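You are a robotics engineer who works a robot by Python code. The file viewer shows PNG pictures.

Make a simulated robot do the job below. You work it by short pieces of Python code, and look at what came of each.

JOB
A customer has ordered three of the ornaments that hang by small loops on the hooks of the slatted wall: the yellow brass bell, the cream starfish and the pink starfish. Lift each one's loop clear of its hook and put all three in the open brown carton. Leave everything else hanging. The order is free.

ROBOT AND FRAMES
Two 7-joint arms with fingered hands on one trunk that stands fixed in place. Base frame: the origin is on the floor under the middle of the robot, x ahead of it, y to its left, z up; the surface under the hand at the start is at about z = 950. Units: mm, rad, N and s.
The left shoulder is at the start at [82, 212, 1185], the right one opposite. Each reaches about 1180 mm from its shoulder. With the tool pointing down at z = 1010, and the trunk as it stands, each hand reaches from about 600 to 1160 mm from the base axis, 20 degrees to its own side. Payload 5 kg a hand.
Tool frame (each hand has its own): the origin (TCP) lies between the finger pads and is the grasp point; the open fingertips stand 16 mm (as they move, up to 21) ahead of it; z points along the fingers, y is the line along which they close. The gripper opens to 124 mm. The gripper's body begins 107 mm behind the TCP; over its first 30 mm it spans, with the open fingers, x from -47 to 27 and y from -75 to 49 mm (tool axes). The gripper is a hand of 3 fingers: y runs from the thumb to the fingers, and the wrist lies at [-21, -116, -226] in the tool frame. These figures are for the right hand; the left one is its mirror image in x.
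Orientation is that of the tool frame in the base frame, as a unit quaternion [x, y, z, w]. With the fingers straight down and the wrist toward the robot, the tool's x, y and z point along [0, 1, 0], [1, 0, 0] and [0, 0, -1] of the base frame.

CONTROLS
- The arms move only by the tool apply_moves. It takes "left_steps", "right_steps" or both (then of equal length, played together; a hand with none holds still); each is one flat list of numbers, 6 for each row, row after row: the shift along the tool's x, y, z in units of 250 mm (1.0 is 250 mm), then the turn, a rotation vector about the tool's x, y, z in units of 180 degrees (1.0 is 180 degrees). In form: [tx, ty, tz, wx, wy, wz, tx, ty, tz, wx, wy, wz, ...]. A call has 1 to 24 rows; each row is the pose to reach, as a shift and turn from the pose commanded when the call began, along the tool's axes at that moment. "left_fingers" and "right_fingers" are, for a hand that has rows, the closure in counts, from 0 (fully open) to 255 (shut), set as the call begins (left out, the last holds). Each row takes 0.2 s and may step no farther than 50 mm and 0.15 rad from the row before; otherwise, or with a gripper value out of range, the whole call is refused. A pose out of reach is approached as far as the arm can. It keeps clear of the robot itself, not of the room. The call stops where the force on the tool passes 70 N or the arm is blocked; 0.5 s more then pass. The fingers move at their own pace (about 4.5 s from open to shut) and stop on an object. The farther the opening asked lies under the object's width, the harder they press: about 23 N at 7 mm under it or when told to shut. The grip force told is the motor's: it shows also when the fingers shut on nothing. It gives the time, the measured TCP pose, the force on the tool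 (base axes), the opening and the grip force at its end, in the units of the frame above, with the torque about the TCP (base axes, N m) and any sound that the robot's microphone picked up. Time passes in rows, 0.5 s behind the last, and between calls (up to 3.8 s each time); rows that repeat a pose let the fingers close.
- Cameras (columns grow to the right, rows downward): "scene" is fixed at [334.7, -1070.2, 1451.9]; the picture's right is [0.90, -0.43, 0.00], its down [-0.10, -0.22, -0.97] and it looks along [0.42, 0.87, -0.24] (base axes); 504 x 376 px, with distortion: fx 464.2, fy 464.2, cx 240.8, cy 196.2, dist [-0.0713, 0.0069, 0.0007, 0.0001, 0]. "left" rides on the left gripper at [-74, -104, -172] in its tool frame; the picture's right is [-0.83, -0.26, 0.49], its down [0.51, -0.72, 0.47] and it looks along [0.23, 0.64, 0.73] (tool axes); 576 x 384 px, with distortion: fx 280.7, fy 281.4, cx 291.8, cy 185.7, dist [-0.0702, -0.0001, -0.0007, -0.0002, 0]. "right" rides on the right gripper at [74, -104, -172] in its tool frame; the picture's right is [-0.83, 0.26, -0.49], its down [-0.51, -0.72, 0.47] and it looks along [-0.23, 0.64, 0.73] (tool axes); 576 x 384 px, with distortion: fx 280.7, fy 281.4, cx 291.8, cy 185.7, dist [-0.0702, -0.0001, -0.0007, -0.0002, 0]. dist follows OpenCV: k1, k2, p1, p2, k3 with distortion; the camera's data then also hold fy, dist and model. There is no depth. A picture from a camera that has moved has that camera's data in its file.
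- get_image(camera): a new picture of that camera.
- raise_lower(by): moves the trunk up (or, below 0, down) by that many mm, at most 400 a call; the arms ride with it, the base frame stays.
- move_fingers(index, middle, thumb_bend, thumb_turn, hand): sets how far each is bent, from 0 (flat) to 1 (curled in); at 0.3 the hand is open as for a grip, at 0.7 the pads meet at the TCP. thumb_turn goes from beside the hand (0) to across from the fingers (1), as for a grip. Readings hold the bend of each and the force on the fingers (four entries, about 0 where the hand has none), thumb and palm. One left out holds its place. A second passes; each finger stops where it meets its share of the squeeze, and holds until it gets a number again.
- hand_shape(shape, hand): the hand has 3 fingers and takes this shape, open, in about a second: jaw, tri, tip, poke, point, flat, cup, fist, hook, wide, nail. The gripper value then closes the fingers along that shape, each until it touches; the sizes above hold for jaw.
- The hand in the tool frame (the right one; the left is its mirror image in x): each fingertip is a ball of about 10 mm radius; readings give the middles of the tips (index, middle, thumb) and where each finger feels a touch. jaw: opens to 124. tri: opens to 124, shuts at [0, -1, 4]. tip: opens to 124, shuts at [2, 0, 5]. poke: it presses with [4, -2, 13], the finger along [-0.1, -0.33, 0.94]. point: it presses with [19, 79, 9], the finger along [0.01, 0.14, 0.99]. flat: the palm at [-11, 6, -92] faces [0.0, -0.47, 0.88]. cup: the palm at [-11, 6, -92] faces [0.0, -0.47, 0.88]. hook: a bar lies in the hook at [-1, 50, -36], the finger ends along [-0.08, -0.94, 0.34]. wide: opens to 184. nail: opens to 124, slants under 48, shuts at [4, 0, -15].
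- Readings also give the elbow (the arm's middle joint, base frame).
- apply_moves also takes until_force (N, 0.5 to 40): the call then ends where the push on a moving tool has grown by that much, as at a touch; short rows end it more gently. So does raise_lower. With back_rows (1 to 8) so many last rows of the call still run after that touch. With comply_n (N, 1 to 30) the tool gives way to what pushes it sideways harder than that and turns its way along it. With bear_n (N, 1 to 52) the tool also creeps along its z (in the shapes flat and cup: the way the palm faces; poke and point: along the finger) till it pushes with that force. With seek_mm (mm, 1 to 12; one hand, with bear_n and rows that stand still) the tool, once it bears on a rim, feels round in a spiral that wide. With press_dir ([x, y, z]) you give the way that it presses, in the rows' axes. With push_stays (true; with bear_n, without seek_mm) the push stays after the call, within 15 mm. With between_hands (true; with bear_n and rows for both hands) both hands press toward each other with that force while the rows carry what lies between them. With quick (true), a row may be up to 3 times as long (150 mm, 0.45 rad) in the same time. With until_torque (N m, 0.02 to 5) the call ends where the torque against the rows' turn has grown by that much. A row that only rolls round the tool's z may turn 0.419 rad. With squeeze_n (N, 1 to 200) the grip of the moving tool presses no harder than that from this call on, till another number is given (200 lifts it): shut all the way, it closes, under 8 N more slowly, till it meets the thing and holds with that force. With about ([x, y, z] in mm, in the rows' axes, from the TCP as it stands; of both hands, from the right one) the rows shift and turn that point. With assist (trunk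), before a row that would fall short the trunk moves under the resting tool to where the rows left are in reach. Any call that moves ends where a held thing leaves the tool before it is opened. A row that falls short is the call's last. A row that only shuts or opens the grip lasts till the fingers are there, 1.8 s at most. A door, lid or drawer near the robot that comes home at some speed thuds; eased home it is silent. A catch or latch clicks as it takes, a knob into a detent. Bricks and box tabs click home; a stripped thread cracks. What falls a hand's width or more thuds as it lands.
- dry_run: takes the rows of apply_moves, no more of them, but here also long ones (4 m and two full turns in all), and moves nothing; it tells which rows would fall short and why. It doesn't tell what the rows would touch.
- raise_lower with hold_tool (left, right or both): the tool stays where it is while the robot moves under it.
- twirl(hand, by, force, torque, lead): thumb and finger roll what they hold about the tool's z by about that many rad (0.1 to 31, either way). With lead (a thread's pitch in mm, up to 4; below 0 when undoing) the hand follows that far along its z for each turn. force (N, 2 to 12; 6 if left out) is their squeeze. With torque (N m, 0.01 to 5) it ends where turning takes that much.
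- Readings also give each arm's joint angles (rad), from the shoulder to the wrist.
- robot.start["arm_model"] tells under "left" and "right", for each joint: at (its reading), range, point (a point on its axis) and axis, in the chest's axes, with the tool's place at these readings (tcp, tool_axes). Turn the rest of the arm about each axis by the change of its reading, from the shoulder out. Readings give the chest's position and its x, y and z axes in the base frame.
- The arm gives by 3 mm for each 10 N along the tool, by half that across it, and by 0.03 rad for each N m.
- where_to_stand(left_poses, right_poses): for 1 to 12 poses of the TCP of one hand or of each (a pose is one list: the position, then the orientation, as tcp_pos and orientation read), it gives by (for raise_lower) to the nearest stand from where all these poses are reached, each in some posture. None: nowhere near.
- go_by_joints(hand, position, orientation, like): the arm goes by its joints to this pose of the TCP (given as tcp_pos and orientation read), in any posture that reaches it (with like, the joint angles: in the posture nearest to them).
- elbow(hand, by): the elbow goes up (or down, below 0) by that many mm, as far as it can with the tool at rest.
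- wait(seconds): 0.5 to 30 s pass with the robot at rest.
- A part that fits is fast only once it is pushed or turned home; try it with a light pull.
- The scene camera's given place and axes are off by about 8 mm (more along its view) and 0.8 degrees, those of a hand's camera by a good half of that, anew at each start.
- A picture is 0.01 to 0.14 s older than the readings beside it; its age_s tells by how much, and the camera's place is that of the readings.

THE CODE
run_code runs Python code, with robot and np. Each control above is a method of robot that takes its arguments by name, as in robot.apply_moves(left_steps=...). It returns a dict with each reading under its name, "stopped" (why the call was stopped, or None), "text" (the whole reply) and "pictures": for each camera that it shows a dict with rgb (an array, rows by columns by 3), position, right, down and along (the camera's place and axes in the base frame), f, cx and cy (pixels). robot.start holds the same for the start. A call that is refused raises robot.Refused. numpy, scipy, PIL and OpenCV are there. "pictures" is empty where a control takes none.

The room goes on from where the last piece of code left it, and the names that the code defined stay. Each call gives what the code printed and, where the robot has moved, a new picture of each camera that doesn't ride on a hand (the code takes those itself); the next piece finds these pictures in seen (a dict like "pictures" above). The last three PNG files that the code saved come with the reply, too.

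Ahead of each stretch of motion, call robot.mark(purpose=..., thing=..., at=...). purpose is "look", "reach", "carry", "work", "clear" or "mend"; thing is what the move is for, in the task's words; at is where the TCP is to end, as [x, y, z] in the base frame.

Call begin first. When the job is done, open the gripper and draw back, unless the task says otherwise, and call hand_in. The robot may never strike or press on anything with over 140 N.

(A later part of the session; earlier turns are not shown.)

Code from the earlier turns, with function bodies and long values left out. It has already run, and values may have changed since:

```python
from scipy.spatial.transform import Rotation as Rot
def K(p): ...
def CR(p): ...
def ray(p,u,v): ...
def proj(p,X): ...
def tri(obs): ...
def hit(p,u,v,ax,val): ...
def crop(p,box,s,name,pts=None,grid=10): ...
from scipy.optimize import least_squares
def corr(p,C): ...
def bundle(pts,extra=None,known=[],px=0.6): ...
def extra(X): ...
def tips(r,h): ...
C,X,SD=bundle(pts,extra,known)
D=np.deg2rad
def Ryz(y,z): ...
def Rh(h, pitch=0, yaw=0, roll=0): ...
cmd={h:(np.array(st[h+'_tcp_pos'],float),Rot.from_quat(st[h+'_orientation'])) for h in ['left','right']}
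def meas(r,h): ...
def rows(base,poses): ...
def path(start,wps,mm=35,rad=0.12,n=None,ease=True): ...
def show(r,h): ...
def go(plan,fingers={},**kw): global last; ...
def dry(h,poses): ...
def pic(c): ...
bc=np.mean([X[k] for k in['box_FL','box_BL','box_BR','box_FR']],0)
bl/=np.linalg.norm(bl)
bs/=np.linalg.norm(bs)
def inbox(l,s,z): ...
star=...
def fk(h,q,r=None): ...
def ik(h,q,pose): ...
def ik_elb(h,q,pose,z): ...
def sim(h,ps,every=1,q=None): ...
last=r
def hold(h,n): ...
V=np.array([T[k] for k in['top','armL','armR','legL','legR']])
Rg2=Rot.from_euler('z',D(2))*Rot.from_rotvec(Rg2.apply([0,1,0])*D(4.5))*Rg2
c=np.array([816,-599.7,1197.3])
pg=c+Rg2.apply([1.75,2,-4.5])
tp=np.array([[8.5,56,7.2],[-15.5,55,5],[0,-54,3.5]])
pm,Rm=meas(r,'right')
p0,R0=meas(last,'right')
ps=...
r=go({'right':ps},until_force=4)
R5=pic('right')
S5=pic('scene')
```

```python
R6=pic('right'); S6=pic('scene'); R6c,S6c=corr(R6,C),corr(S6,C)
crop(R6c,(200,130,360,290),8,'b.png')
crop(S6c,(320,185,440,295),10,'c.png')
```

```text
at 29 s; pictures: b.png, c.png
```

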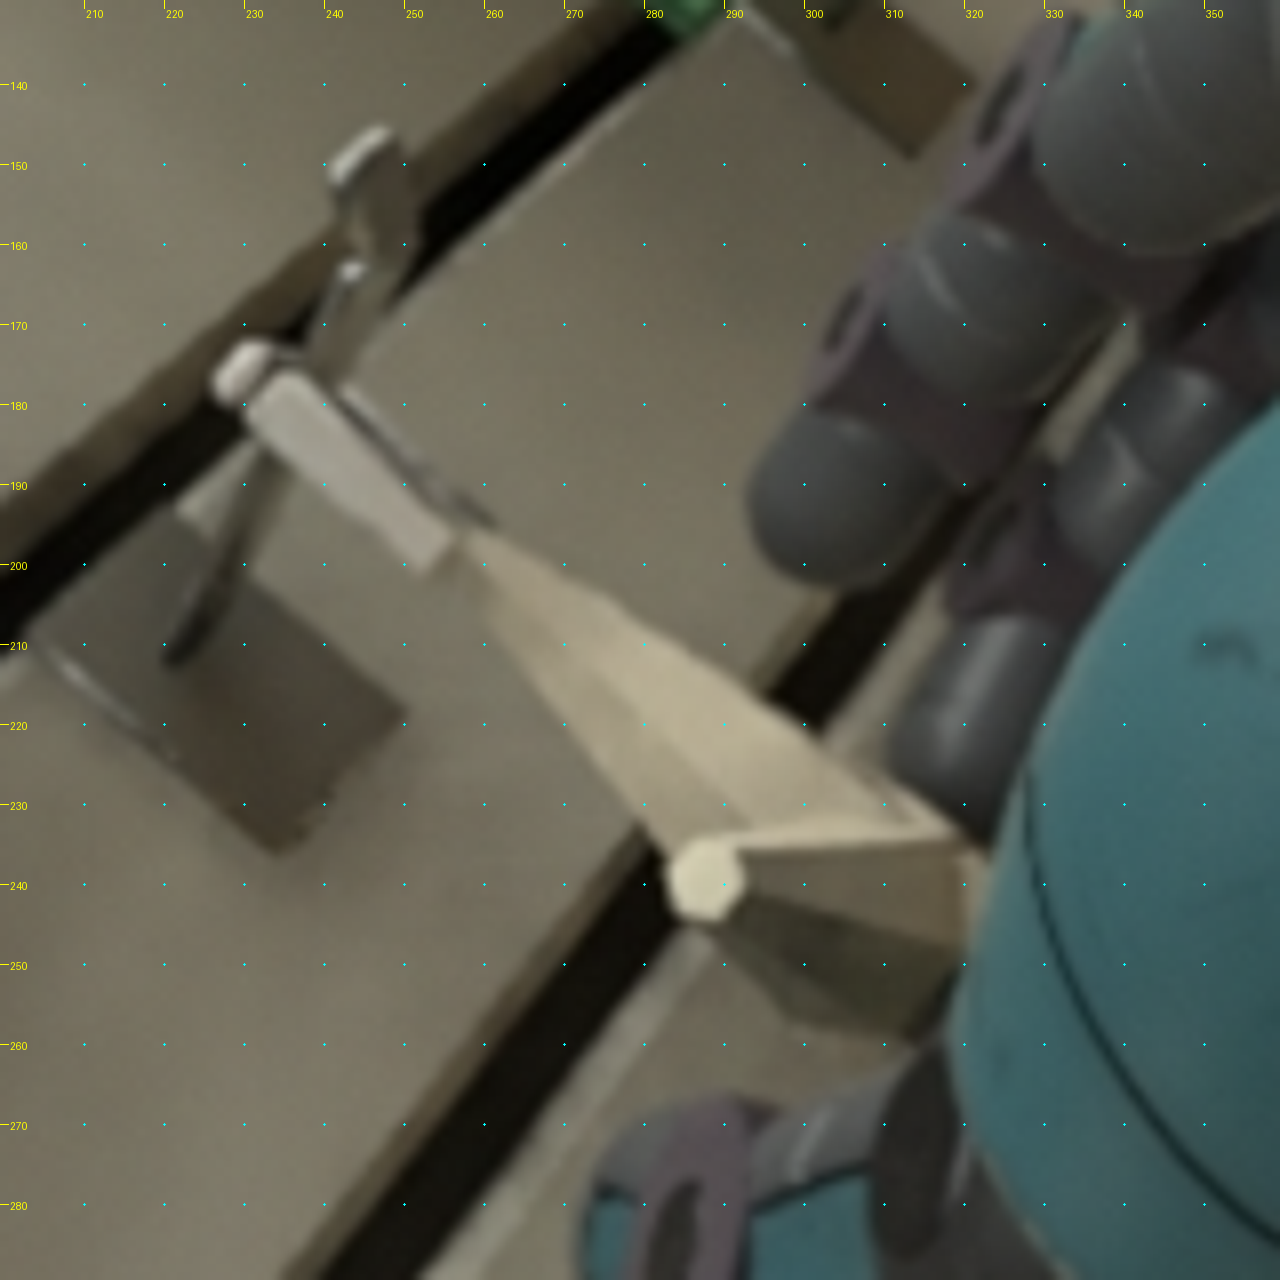

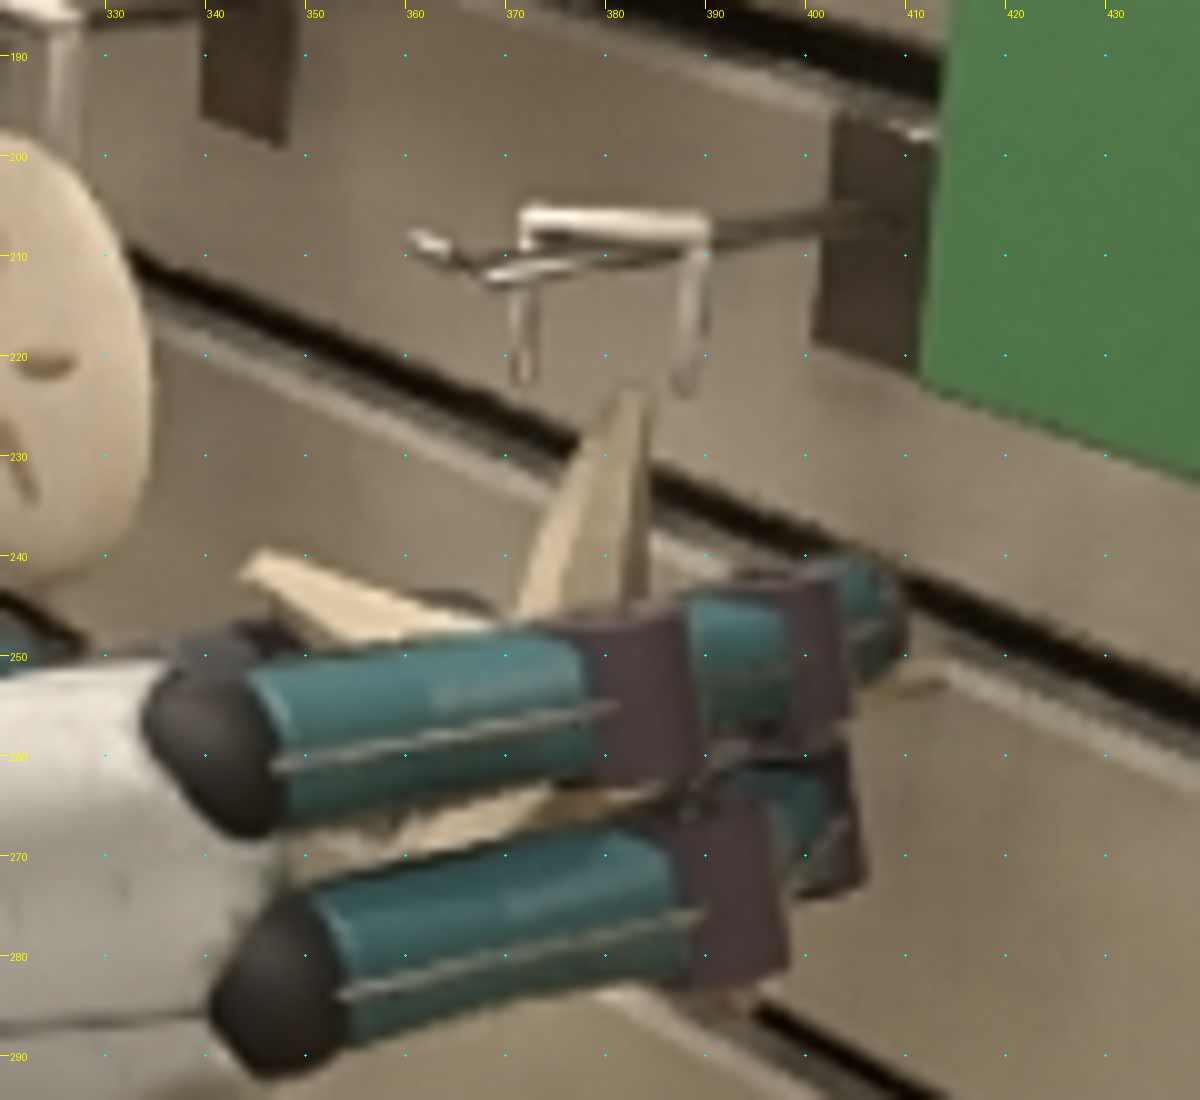

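```python
T={}
for n,o in dict(top=[(S6c,382.7,223.3),(R6c,257.5,198.3)],armL=[(S6c,344.7,241),(R6c,287.7,239.5)],loopL=[(S6c,372.7,206),(R6c,229.7,176)],loopLb=[(S6c,372,222.8),(R6c,254,198)],loopRb=[(S6c,388,224),(R6c,260,196)]).items():
    T[n],e=tri(o); print(n,T[n],e)
print(hit(S6c,389.3,207,2,1272.5),hit(S6c,372.7,206,2,1272.5))
M=dict(zip(['top','armL','armR','legL','legR','loopL','loopR','c'],star[:8]-[782,-600,1197])); M['loopLb']=np.array([0,11.3,51.5]);M['loopRb']=np.array([0,-11.8,51.3]); M['loopL']=np.array([0,11.5,75.5]);M['loopR']=np.array([0,-12,75.5])
def fitstar(M,obs,x0):
    def f(x): 
        Rm=Rot.from_euler('ZYX',x[3:],degrees=True)
        return np.concatenate([proj(p,x[:3]+Rm.apply(M[k]))[0]-[u,v] for k,p,u,v in obs])
    s=least_squares(f,x0); print('fit',s.x.round(1),'rms',np.sqrt(np.mean(s.fun**2)).round(2)); return s.x[:3],Rot.from_euler('ZYX',s.x[3:],degrees=True)
sc,sR=fitstar(M,[('top',S6c,382.7,223.3),('top',R6c,257.5,198.3),('armL',S6c,344.7,241),('armL',R6c,287.7,239.5),('loopL',S6c,372.7,206),('loopL',R6c,229.7,176),('loopLb',S6c,372,222.8),('loopLb',R6c,254,198),('loopRb',S6c,388,224),('loopR',S6c,389.3,207),('armR',S6c,414,251.5)],[778,-600,1197,50,0,0])
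r=robot.wait(seconds=0.5); last=r; show(r,'right'); print(tips(r,'right'))
p,Rm=meas(r,'right')
for k in M: print(k,(sc+sR.apply(M[k])).round(1),Rm.inv().apply(sc+sR.apply(M[k])-p).round(1))
```

```text
top [ 780.789 -602.135 1248.531] [array([-0. , -0.2]), array([0.3, 0.1])]
armL [ 741.712 -568.658 1216.663] [array([-0.,  0.]), array([-0.1, -0.1])]
loopL [ 768.215 -592.823 1272.694] [array([0. , 0.1]), array([-0.3, -0.2])]
loopLb [ 768.989 -592.966 1248.827] [array([-0. , -0.6]), array([1.1, 0.4])]
loopRb [ 785.184 -608.128 1248.698] [array([-0. , -0.3]), array([0.4, 0.2])]
[ 787.262 -605.699 1272.5  ] [ 769.31  -591.525 1272.5  ]
fit [ 778.7 -599.5 1197.5   49.7   -1.2   -0.9] rms 0.5
t 29.4 stopped None
   right_tcp_pos [778.8, -599.2, 1203.4]
   right_orientation [0.67, 0.113, 0.729, 0.082]
   right_ft_force [0.2, 0.8, 0.2]
   right_mean force [-0.12, 0.14, 0.44]
   right_wrist_torque [-0.02, 0.0, 0.02]
   right_gripper_width 45.8
   right_grasp_force 0.1
   right_shape jaw
   right_bend [0.53, 0.6, 0.54, 1.0]
   right_finger forces [0.0, 0.1, 0.1, 0.0, 0.1, 0.1]
   right_fingertips [[7.6, 35.6, 4.5], [-16.2, 25.7, 3.4], [0.2, -34.4, 3.6]]
   right_joint angles [0.471, 0.255, 0.398, 1.707, -0.436, -0.34, 1.878]
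   right_elbow [186.8, -347.3, 945.8]
   off cmd [ 0.  -0.1  0.1] [-0.003 -0.    -0.   ]
[[ 783.741 -631.105 1220.807]
 [ 784.439 -628.102 1195.192]
 [ 781.27  -565.89  1194.418]]
top [ 780.1 -602.1 1248. ] [41.8 15.1  4.6]
armL [ 741.6 -568.6 1216.9] [ 24.5 -26.9 -34.3]
armR [ 816.7 -632.1 1211. ] [-5.  35.  36.6]
legL [ 752.8 -576.4 1155.7] [-37.2 -35.8 -28.3]
legR [ 800.8 -617.1 1154.6] [-53.5   4.5  17.2]
loopL [ 768.  -592.5 1272.8] [69.2 12.3 -5.1]
loopR [ 785.9 -607.7 1273.1] [63.9 27.6 11.9]
c [ 771.5 -608.9 1198.4] [-6.8  7.8 -8.2]
loopLb [ 768.8 -592.5 1248.8] [46.2  5.7 -6.2]
loopRb [ 786.4 -607.5 1248.9] [40.7 20.7 10.6]
at 29 s; pictures: scene
```

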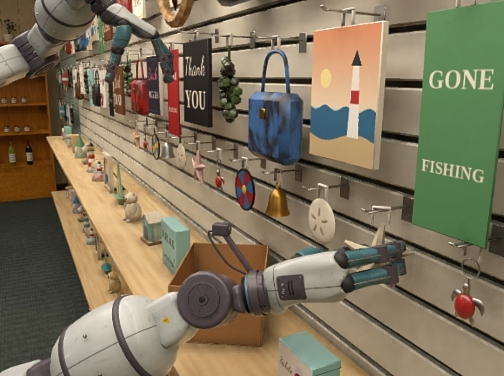

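```python
def handsph(h,w):
    a=w/2+10
    ch=[[(0,-a,3,11),(0,-(22+.62*a),-22,14),(2,-(30+.3*a),-55,18),(5,-35,-95,24),(5,-35,-115,24)],
        [(8,a,5,11),(10,a+12-.12*max(a-30,0),-12,13),(12,28+.42*a,-42,14),(12,28,-82,14),(5,-10,-112,25),(-10,-45,-140,35)],
        [(-16,a,5,11),(-25,a+16-.15*max(a-30,0),-8,13),(-30,34+.4*a,-38,14),(-25,28,-82,14),(-25,-10,-112,22),(-10,-45,-140,35)],
        [(-10,-45,-140,35),(-21,-75,-172,36),(-21,-116,-226,55)],
        [(10,-75,-165,8),(74,-104,-172,8),(74,-104,-172,24)]]
    out=[]
    for c in ch:
        c=np.array(c,float)
        for u,v in zip(c[:-1],c[1:]): out+= [u+(v-u)*t for t in np.linspace(0,1,5)]
    out=np.array(out)
    if h=='left': out[:,0]*=-1
    return out
def dbox(Pt,lo,hi): return np.linalg.norm(np.maximum(np.maximum(np.array(lo)-Pt,Pt-np.array(hi)),0),axis=1)
OB={'wall':([830,-2e3,0],[900,2e3,3e3]),'dollar':([774,-490,1168],[790,-410,1275]),'disc':([776,-200,1150],[790,-100,1275]),'turtle0':([774,-25,1160],[790,25,1275]),'turtle2':([774,-775,1160],[790,-725,1275]),'dollar2':([774,260,1168],[790,340,1275]),'bell':([757,-325,1180],[808,-275,1275]),'signs':([765,-2e3,1275],[830,2e3,1600]),'bag':([745,-365,1285],[820,-215,1420]),'tin':([610,-620,950],[705,-510,1060]),'relax':([630,-50,950],[700,100,1065])}
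for y in range(-750,451,150): OB['hook%d'%y]=([740,y-3,1265],[830,y+3,1277])
def clear(h,ps,w,extra=None,skip=(),lim=45):
    Hs=handsph(h,w)
    if extra is not None: Hs=np.vstack([Hs,extra])
    res={}
    for i,(p,Rm) in enumerate(ps):
        Pt=np.array(p)+Rm.apply(Hs[:,:3]); rel=Pt-bc; B=np.c_[rel@bl,rel@bs,Pt[:,2]]
        ds={k:dbox(Pt,*v) for k,v in OB.items() if k not in skip}
        ds.update({'c_far':dbox(B,[115,-88,950],[118,88,1069]),'c_near':dbox(B,[-118,-88,950],[-115,88,1069]),'c_back':dbox(B,[-118,85,950],[118,88,1069]),'c_front':dbox(B,[-118,-88,950],[118,-85,1069])})
        for k,d in ds.items():
            d=d-Hs[:,3]; j=d.argmin()
            if d[j]<res.get(k,(lim,))[0]: res[k]=(round(d[j]),i,Hs[j,:3].round().tolist())
    print(res)
Rf=Rh('right',17,-39,0); pf=sc-Rf.apply([-1.5,0,3]); print(pf)
ps=path(cmd['right'],[(pf,Rf)],mm=12,rad=0.1)
clear('right',ps,55); sim('right',ps,3); dry('right',ps)
```

```text
[ 776.841 -598.008 1199.78 ]
{'wall': (16, 10, [0.0, -38.0, 3.0]), 'signs': (10, 10, [74.0, -104.0, -172.0]), 'tin': (42, 0, [-21.0, -106.0, -212.0]), 'hook-600': (31, 10, [12.0, 40.0, -52.0]), 'dollar': (23, 10, [4.0, -38.0, -75.0]), 'hook-450': (20, 10, [42.0, -90.0, -168.0]), 'bell': (36, 10, [-21.0, -116.0, -226.0]), 'bag': (23, 10, [-21.0, -116.0, -226.0]), 'hook-300': (37, 10, [-21.0, -116.0, -226.0])}
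0 [ 779. -599. 1203.] [ 0.49  0.22  0.41  1.72 -0.47 -0.38  1.87] elb [ 194. -331.  943.] wr [ 555. -497. 1139.] shelf 144 box 178
3 [ 778. -599. 1202.] [ 0.62  0.01  0.49  1.75 -0.73 -0.57  1.84] elb [ 252. -235.  955.] wr [ 579. -443. 1170.] shelf 141 box 109
6 [ 778. -598. 1201.] [ 0.77 -0.15  0.57  1.72 -1.09 -0.73  1.92] elb [ 310. -160.  997.] wr [ 620. -399. 1206.] shelf 141 box 63
9 [ 777. -598. 1200.] [ 0.9  -0.21  0.59  1.62 -1.38 -0.95  2.05] elb [ 353. -132. 1042.] wr [ 669. -371. 1240.] shelf 146 box 77
10 [ 777. -598. 1200.] [ 0.92 -0.21  0.6   1.59 -1.42 -0.99  2.07] elb [ 359. -131. 1049.] wr [ 677. -368. 1245.] shelf 147 box 80
every row is in reach
right fingertips at the last pose, as now bent (base frame): [[765.0, -624.0, 1206.0], [761.0, -616.0, 1183.0], [801.0, -572.0, 1199.0]]
at 30 s; pictures: scene
```

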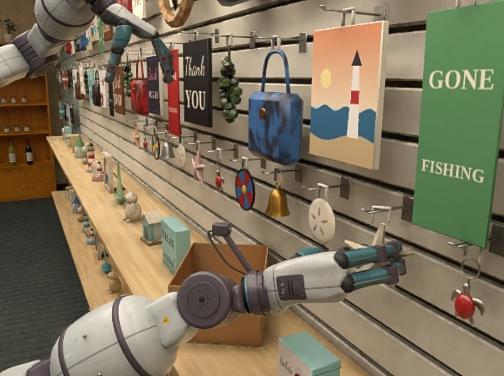

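```python
Rf=Rh('right',22,-27,0); pf=sc-Rf.apply([-1.5,0,3.5]); print(pf)
Rmid=Rh('right',15,-8,-5)
ps=path(cmd['right'],[(sc-Rmid.apply([-3,0,1.5]),Rmid),(pf,Rf)],mm=12,rad=0.1)
clear('right',ps,55); sim('right',ps,2); dry('right',ps)
R6=pic('right'); S6=pic('scene'); R6c,S6c=corr(R6,C),corr(S6,C)
Vn=np.array([sc+sR.apply(M[k]) for k in M])
crop(R6c,(200,130,380,340),6,'b.png',pts=Vn)
crop(S6c,(320,185,440,295),10,'c.png',pts=Vn)
```

```text
[ 776.339 -598.319 1200.17 ]
{'wall': (23, 9, [0.0, -38.0, 3.0]), 'signs': (33, 9, [4.0, -38.0, -75.0]), 'hook-600': (27, 9, [12.0, 36.0, -62.0]), 'dollar': (36, 9, [2.0, -41.0, -55.0]), 'hook-450': (42, 9, [74.0, -104.0, -172.0])}
0 [ 779. -599. 1203.] [ 0.47  0.27  0.38  1.73 -0.42 -0.41  1.87] elb [ 184. -353.  945.] wr [ 551. -502. 1144.] shelf 151 box 188
2 [ 779. -599. 1202.] [ 0.5   0.3   0.34  1.79 -0.38 -0.69  1.81] elb [ 195. -363.  953.] wr [ 553. -483. 1185.] shelf 173 box 185
4 [ 778. -599. 1201.] [ 0.57  0.26  0.32  1.81 -0.44 -0.95  1.77] elb [ 228. -344.  963.] wr [ 567. -459. 1224.] shelf 178 box 166
6 [ 777. -599. 1200.] [ 0.66  0.18  0.31  1.79 -0.63 -1.12  1.8 ] elb [ 268. -307.  976.] wr [ 594. -430. 1250.] shelf 168 box 131
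8 [ 777. -598. 1200.] [ 0.73  0.12  0.3   1.73 -0.84 -1.24  1.89] elb [ 299. -278.  992.] wr [ 627. -403. 1263.] shelf 156 box 99
9 [ 776. -598. 1200.] [ 0.75  0.11  0.29  1.71 -0.89 -1.26  1.91] elb [ 306. -273.  996.] wr [ 635. -397. 1265.] shelf 153 box 93
every row is in reach
right fingertips at the last pose, as now bent (base frame): [[771.0, -626.0, 1206.0], [763.0, -619.0, 1184.0], [795.0, -568.0, 1199.0]]
at 30 s; pictures: scene, b.png, c.png
```

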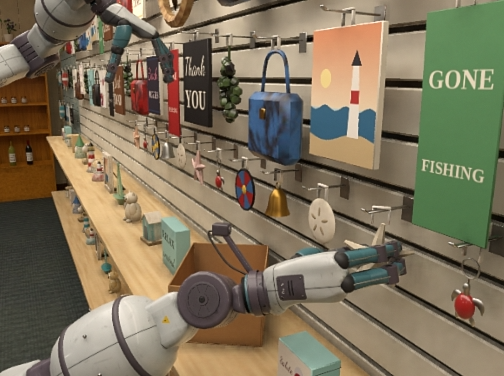

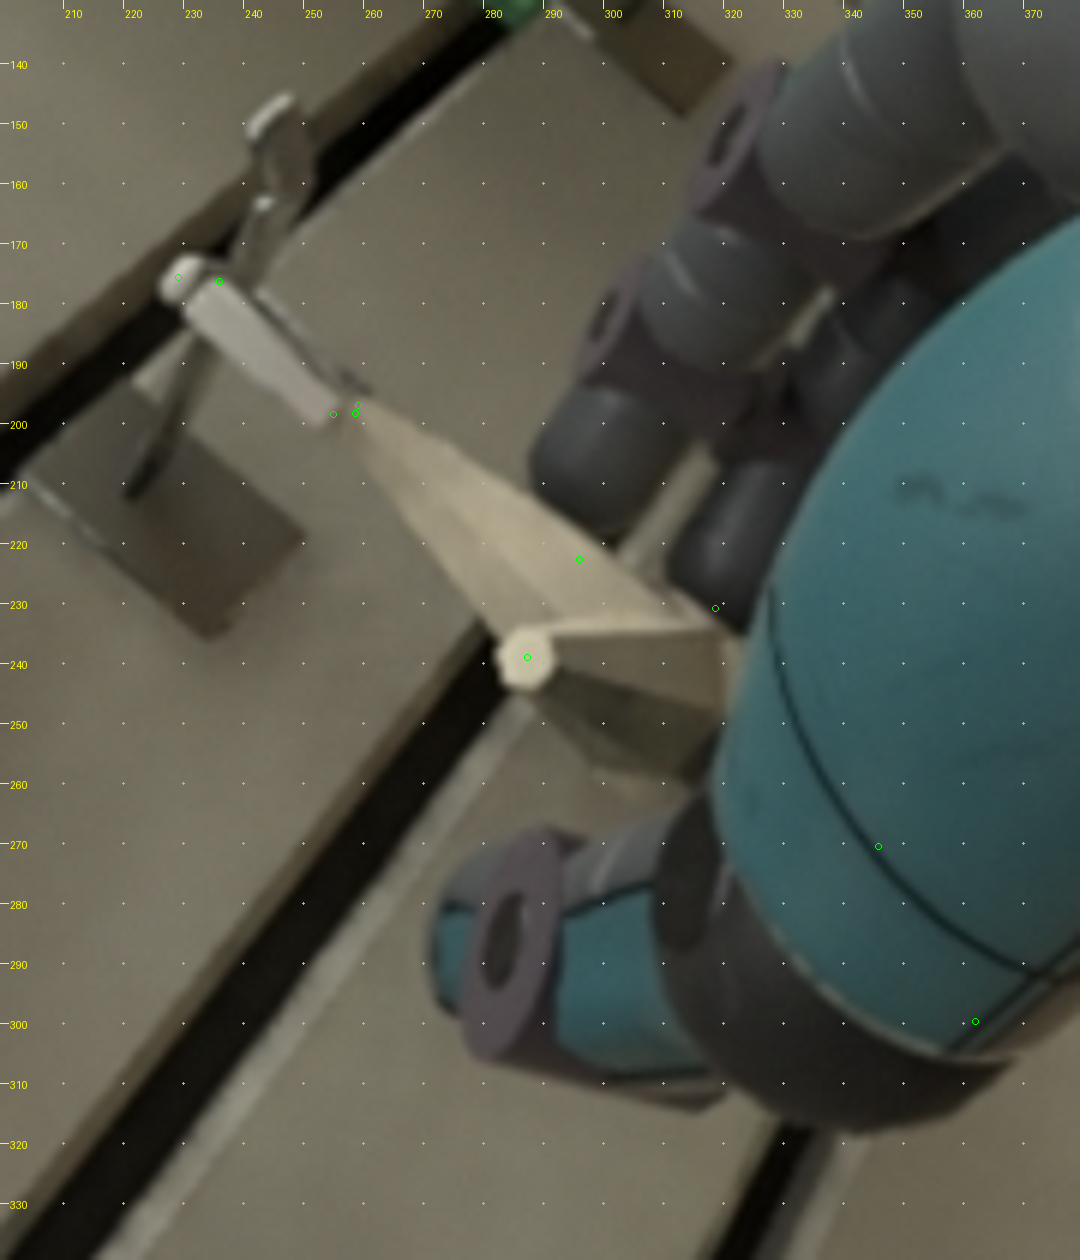

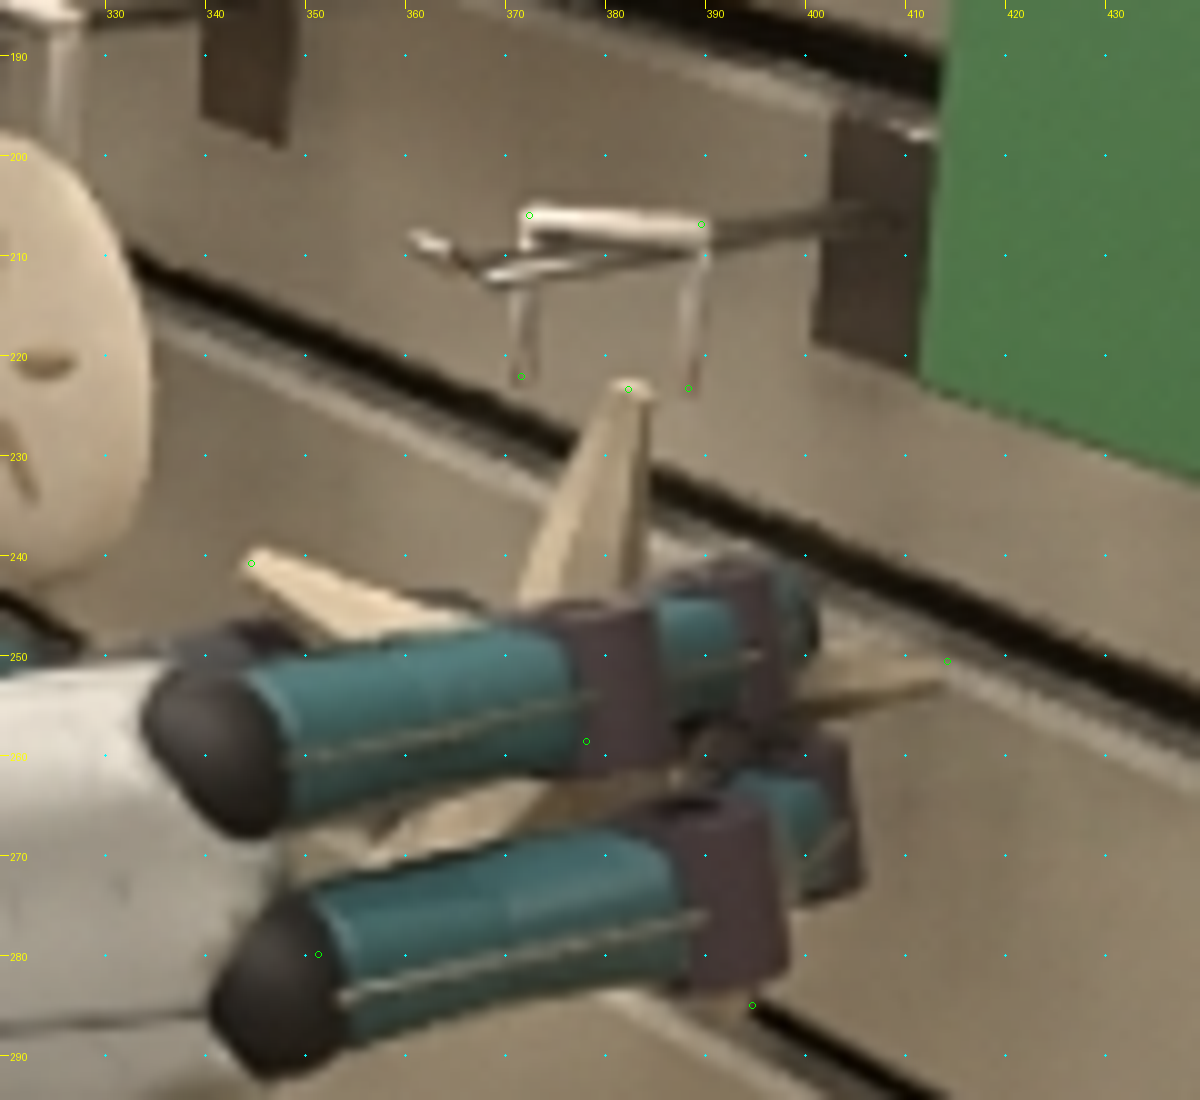

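```python
robot.mark(purpose='mend',thing='cream starfish',at=[float(v) for v in pf])
r=go({'right':ps},{'right':142},squeeze_n=8)
R7=pic('right'); S7=pic('scene'); R7c,S7c=corr(R7,C),corr(S7,C)
crop(R7c,(180,130,400,340),6,'b.png',pts=np.vstack([Vn,tips(r,'right')]))
crop(S7c,(310,185,440,310),10,'c.png',pts=np.vstack([Vn,tips(r,'right')]))
```

```text
t 32.6 stopped None
   right_tcp_pos [775.7, -597.3, 1200.7]
   right_orientation [0.807, -0.193, 0.543, 0.132]
   right_ft_force [-0.5, -0.5, 0.1]
   right_wrist_torque [0.01, 0.01, 0.01]
   right_gripper_width 55.6
   right_grasp_force 0.1
   right_shape jaw
   right_bend [0.52, 0.53, 0.52, 1.0]
   right_finger forces [0.1, 0.1, 0.0, 0.0, 0.0, 0.0]
   right_fingertips [[8.6, 37.2, 4.7], [-16.2, 37.6, 4.4], [-0.3, -38.1, 3.5]]
   right_joint angles [0.724, 0.202, 0.199, 1.707, -0.826, -1.346, 1.991]
   right_elbow [292.4, -313.6, 997.7]
   right joints allow a turn about the tool's z of [4.014, -2.793]
   off cmd [-0.6  1.   0.5] [-0.002  0.003 -0.001]
at 33 s; pictures: scene, b.png, c.png
```

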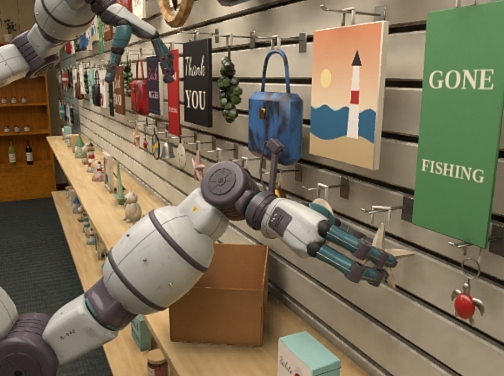

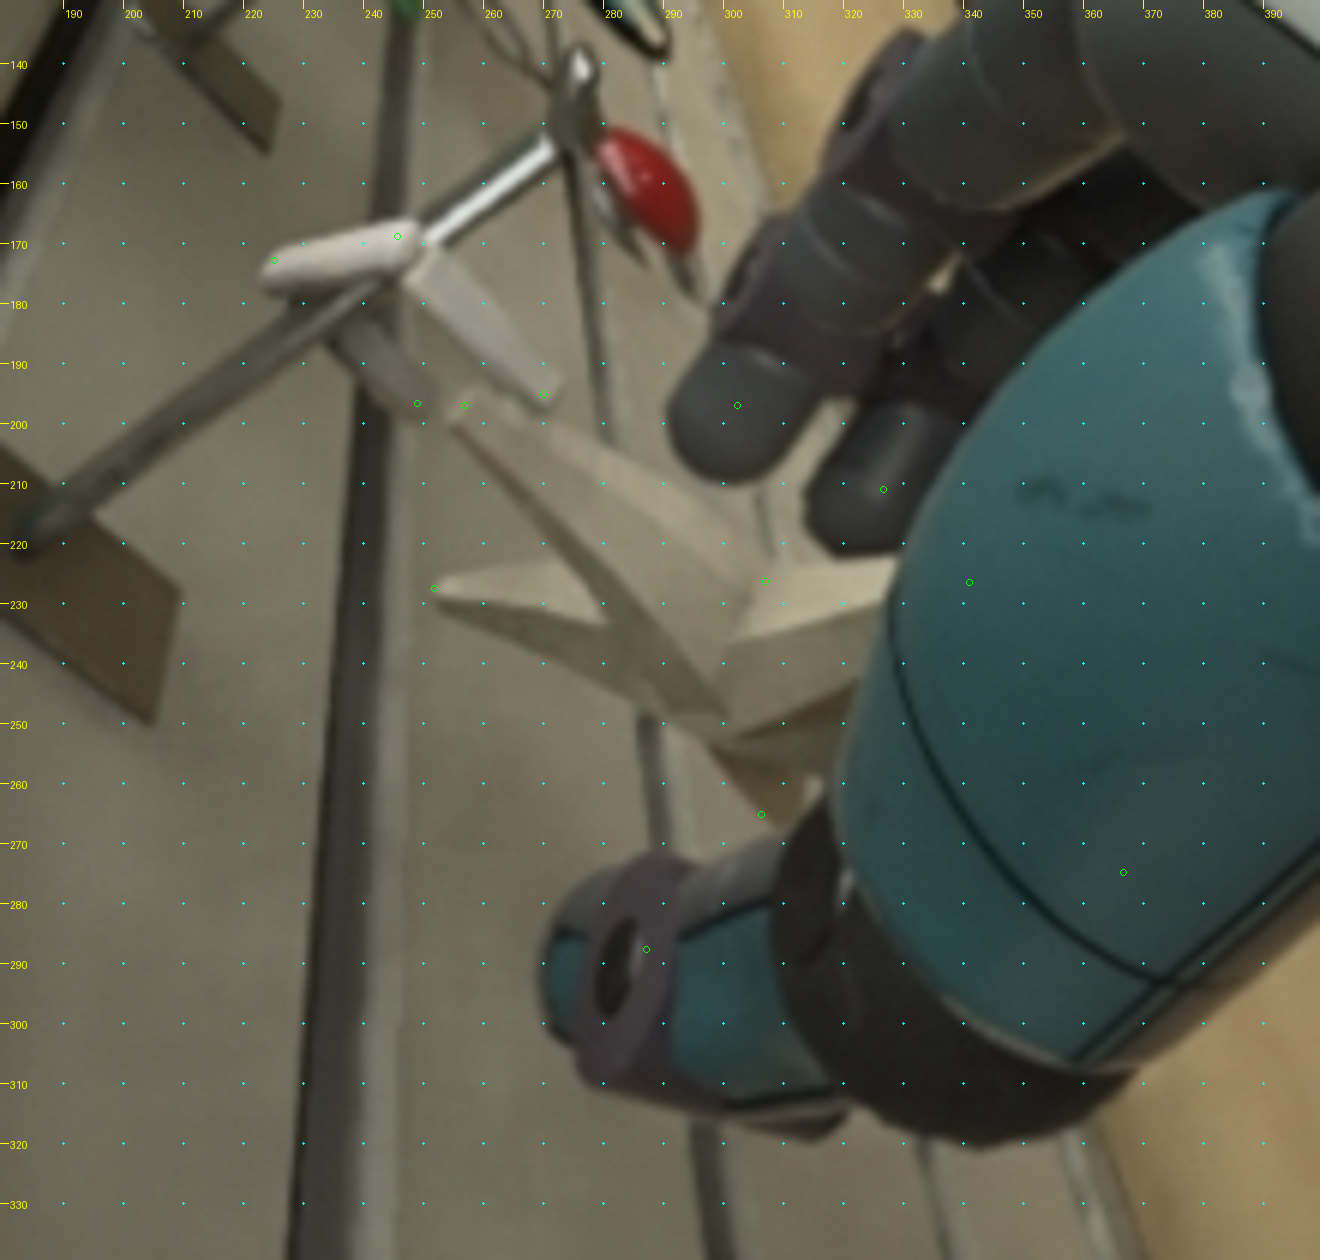

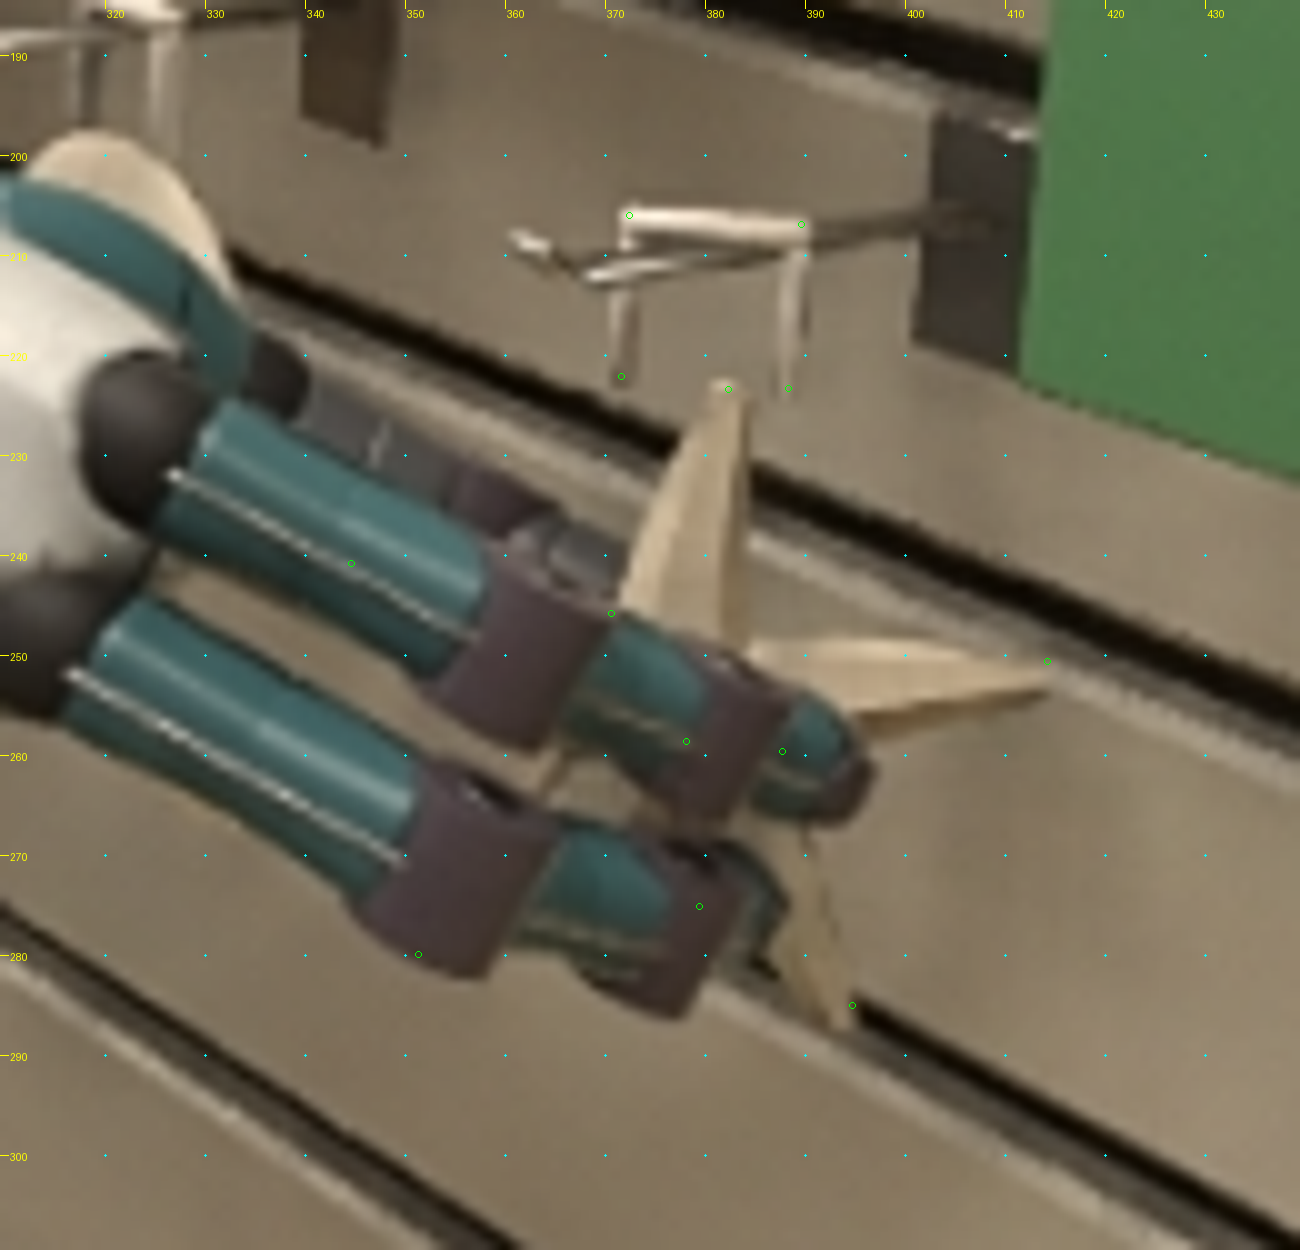

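```python
cmd['right']=meas(last,'right')
r=go({'right':[(pf+Rf.apply([0,0,0.5]),Rf)]*10},{'right':255},squeeze_n=10)
R7=pic('right'); S7=pic('scene'); R7c,S7c=corr(R7,C),corr(S7,C)
crop(R7c,(180,130,400,340),6,'b.png',pts=np.vstack([Vn,tips(r,'right')]))
crop(S7c,(310,185,440,310),10,'c.png',pts=np.vstack([Vn,tips(r,'right')]))
```

```text
t 35.1 stopped None
   right_tcp_pos [777.5, -598.9, 1199.1]
   right_orientation [0.806, -0.194, 0.543, 0.132]
   right_ft_force [-1.0, -0.4, -0.3]
   right_mean force [0.0, -0.15, 0.17]
   right_wrist_torque [0.03, -0.01, -0.08]
   right_gripper_width 16.6
   right_grasp_force 6.9
   right_shape jaw
   right_bend [0.64, 0.65, 0.64, 1.0]
   right_finger forces [6.5, 2.1, 0.1, 0.0, 8.2, 0.1]
   right_fingertips [[8.5, 17.9, 5.3], [-16.9, 17.5, 4.7], [-0.2, -20.1, 4.0]]
   right_touch [[7.7, 11.3, 5.9], [-12.5, 9.3, 5.9], [-0.8, -12.0, 2.6]]
   right_joint angles [0.726, 0.204, 0.201, 1.702, -0.826, -1.342, 1.993]
   right_elbow [292.4, -313.6, 997.7]
   right joints allow a turn about the tool's z of [4.014, -2.793]
   off cmd [ 0.7 -0.4 -0.9] [-0.002  0.001 -0.003]
at 35 s; pictures: scene, b.png, c.png
```

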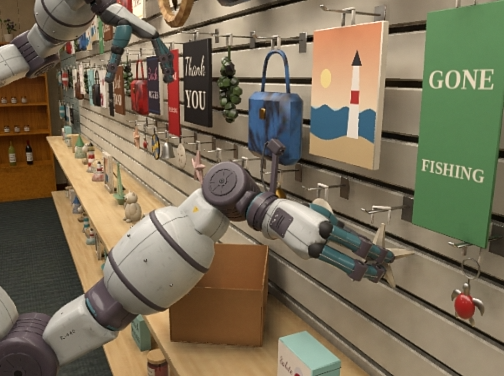

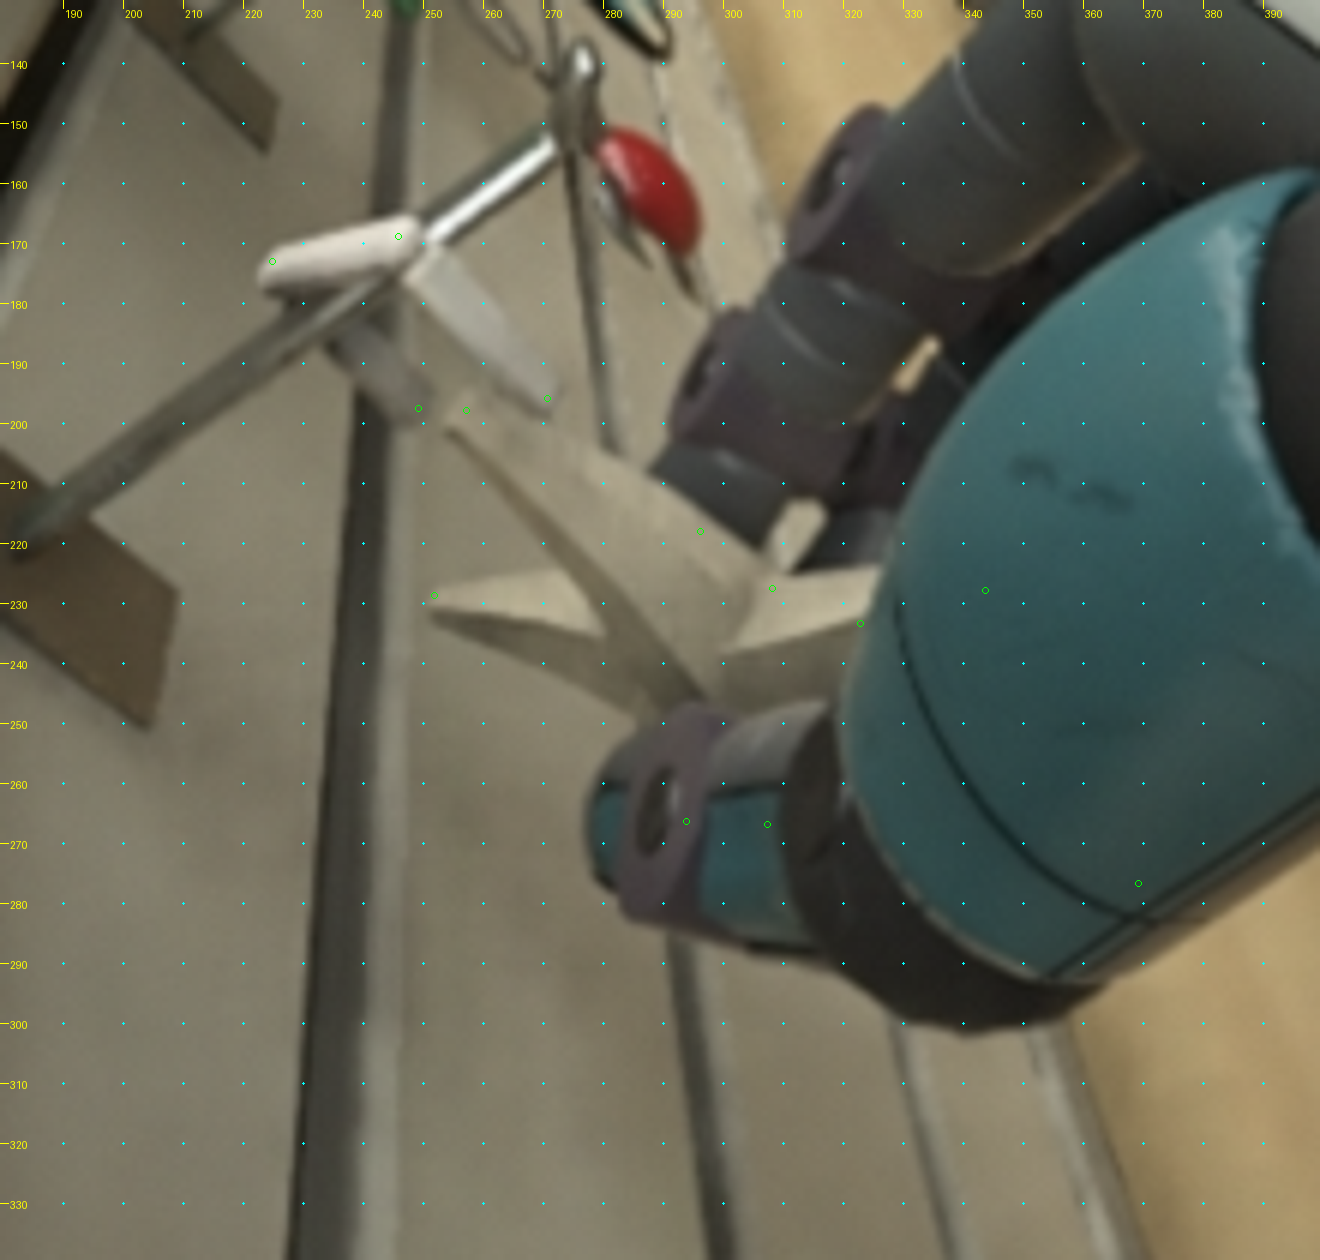

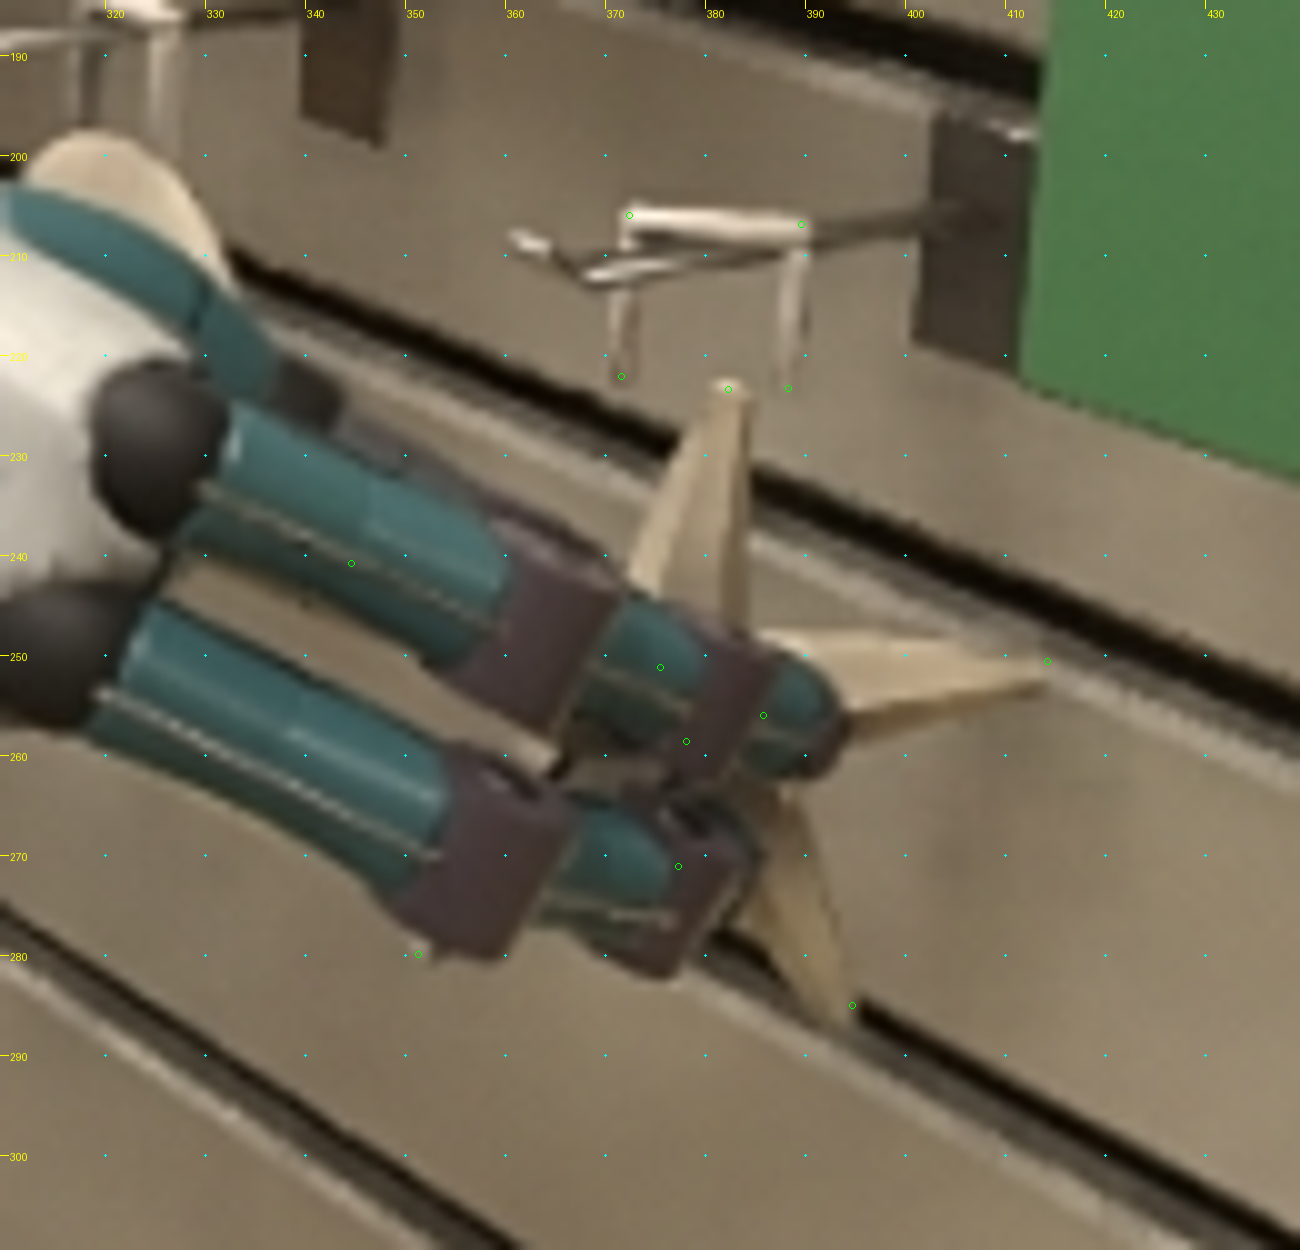

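```python
robot.mark(purpose='carry',thing='cream starfish',at=[float(v) for v in inbox(-55,0,1000)])
p0,R0=meas(last,'right'); cmd['right']=(p0,R0)
inhand={k:R0.inv().apply(sc+sR.apply(M[k])-p0) for k in M}
lp=np.array([777,-600.1,1272.5])
def off(dx,dz,yaw=0,dy=0):
    Z=Rot.from_euler('z',D(yaw)); return (lp+Z.apply(p0-lp)+[dx,dy,dz],Z*R0)
ps=[off(0,4),off(-2,8,-1),off(-9,9,-3),off(-18,10,-5),off(-27,12,-6),off(-36,14.5,-6),off(-46,15.5,-6),off(-58,16,-6)]
clear('right',ps,20)
r=go({'right':ps},until_force=3,squeeze_n=12)
R7=pic('right'); S7=pic('scene'); R7c,S7c=corr(R7,C),corr(S7,C)
p,Rm=meas(r,'right'); Vn=p+Rm.apply(np.array(list(inhand.values())))
crop(R7c,(180,130,400,340),6,'b.png',pts=Vn)
crop(S7c,(290,175,420,300),10,'c.png',pts=Vn)
print(inhand)
```

```text
{'wall': (30, 0, [0.0, -20.0, 3.0]), 'dollar': (40, 0, [3.0, -36.0, -65.0]), 'signs': (28, 1, [4.0, -36.0, -75.0]), 'hook-600': (20, 1, [12.0, 34.0, -52.0]), 'hook-450': (38, 1, [-16.0, -60.0, -156.0])}
t 38.3 stopped None
   right_tcp_pos [719.5, -600.1, 1213.9]
   right_orientation [0.794, -0.236, 0.537, 0.16]
   right_ft_force [0.6, -0.3, -0.9]
   right_wrist_torque [0.0, 0.03, -0.04]
   right_gripper_width 16.2
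   right_grasp_force 8.3
   right_shape jaw
   right_bend [0.64, 0.65, 0.64, 1.0]
   right_finger forces [5.0, 2.2, 0.0, 0.1, 7.2, 0.0]
   right_fingertips [[8.5, 17.9, 5.3], [-16.9, 17.5, 4.7], [-0.2, -20.1, 4.0]]
   right_touch [[7.9, 11.4, 6.3], [-13.9, 9.0, 4.8], [-2.1, -12.1, 3.2]]
   right_joint angles [0.679, 0.222, 0.183, 1.826, -0.876, -1.48, 1.998]
   right_elbow [275.0, -323.3, 983.9]
   right joints allow a turn about the tool's z of [4.014, -2.793]
   off cmd [-0.1 -1.1 -1.2] [-0.001 -0.004  0.   ]
{'top': array([ 46.772,   1.784, -14.793]), 'armL': array([ -0.679, -10.539, -49.102]), 'armR': array([29.794, 11.695, 41.981]), 'legL': array([-52.301,  -8.84 , -13.592]), 'legR': array([-30.322,   5.438,  43.626]), 'loopL': array([ 64.001,  -1.177, -38.189]), 'loopR': array([ 72.934,   4.173, -17.121]), 'c': array([-0.923, 11.65 , -0.422]), 'loopLb': array([ 42.027,  -1.588, -28.545]), 'loopRb': array([50.624,  3.666, -7.757])}
at 38 s; pictures: scene, b.png, c.png
```

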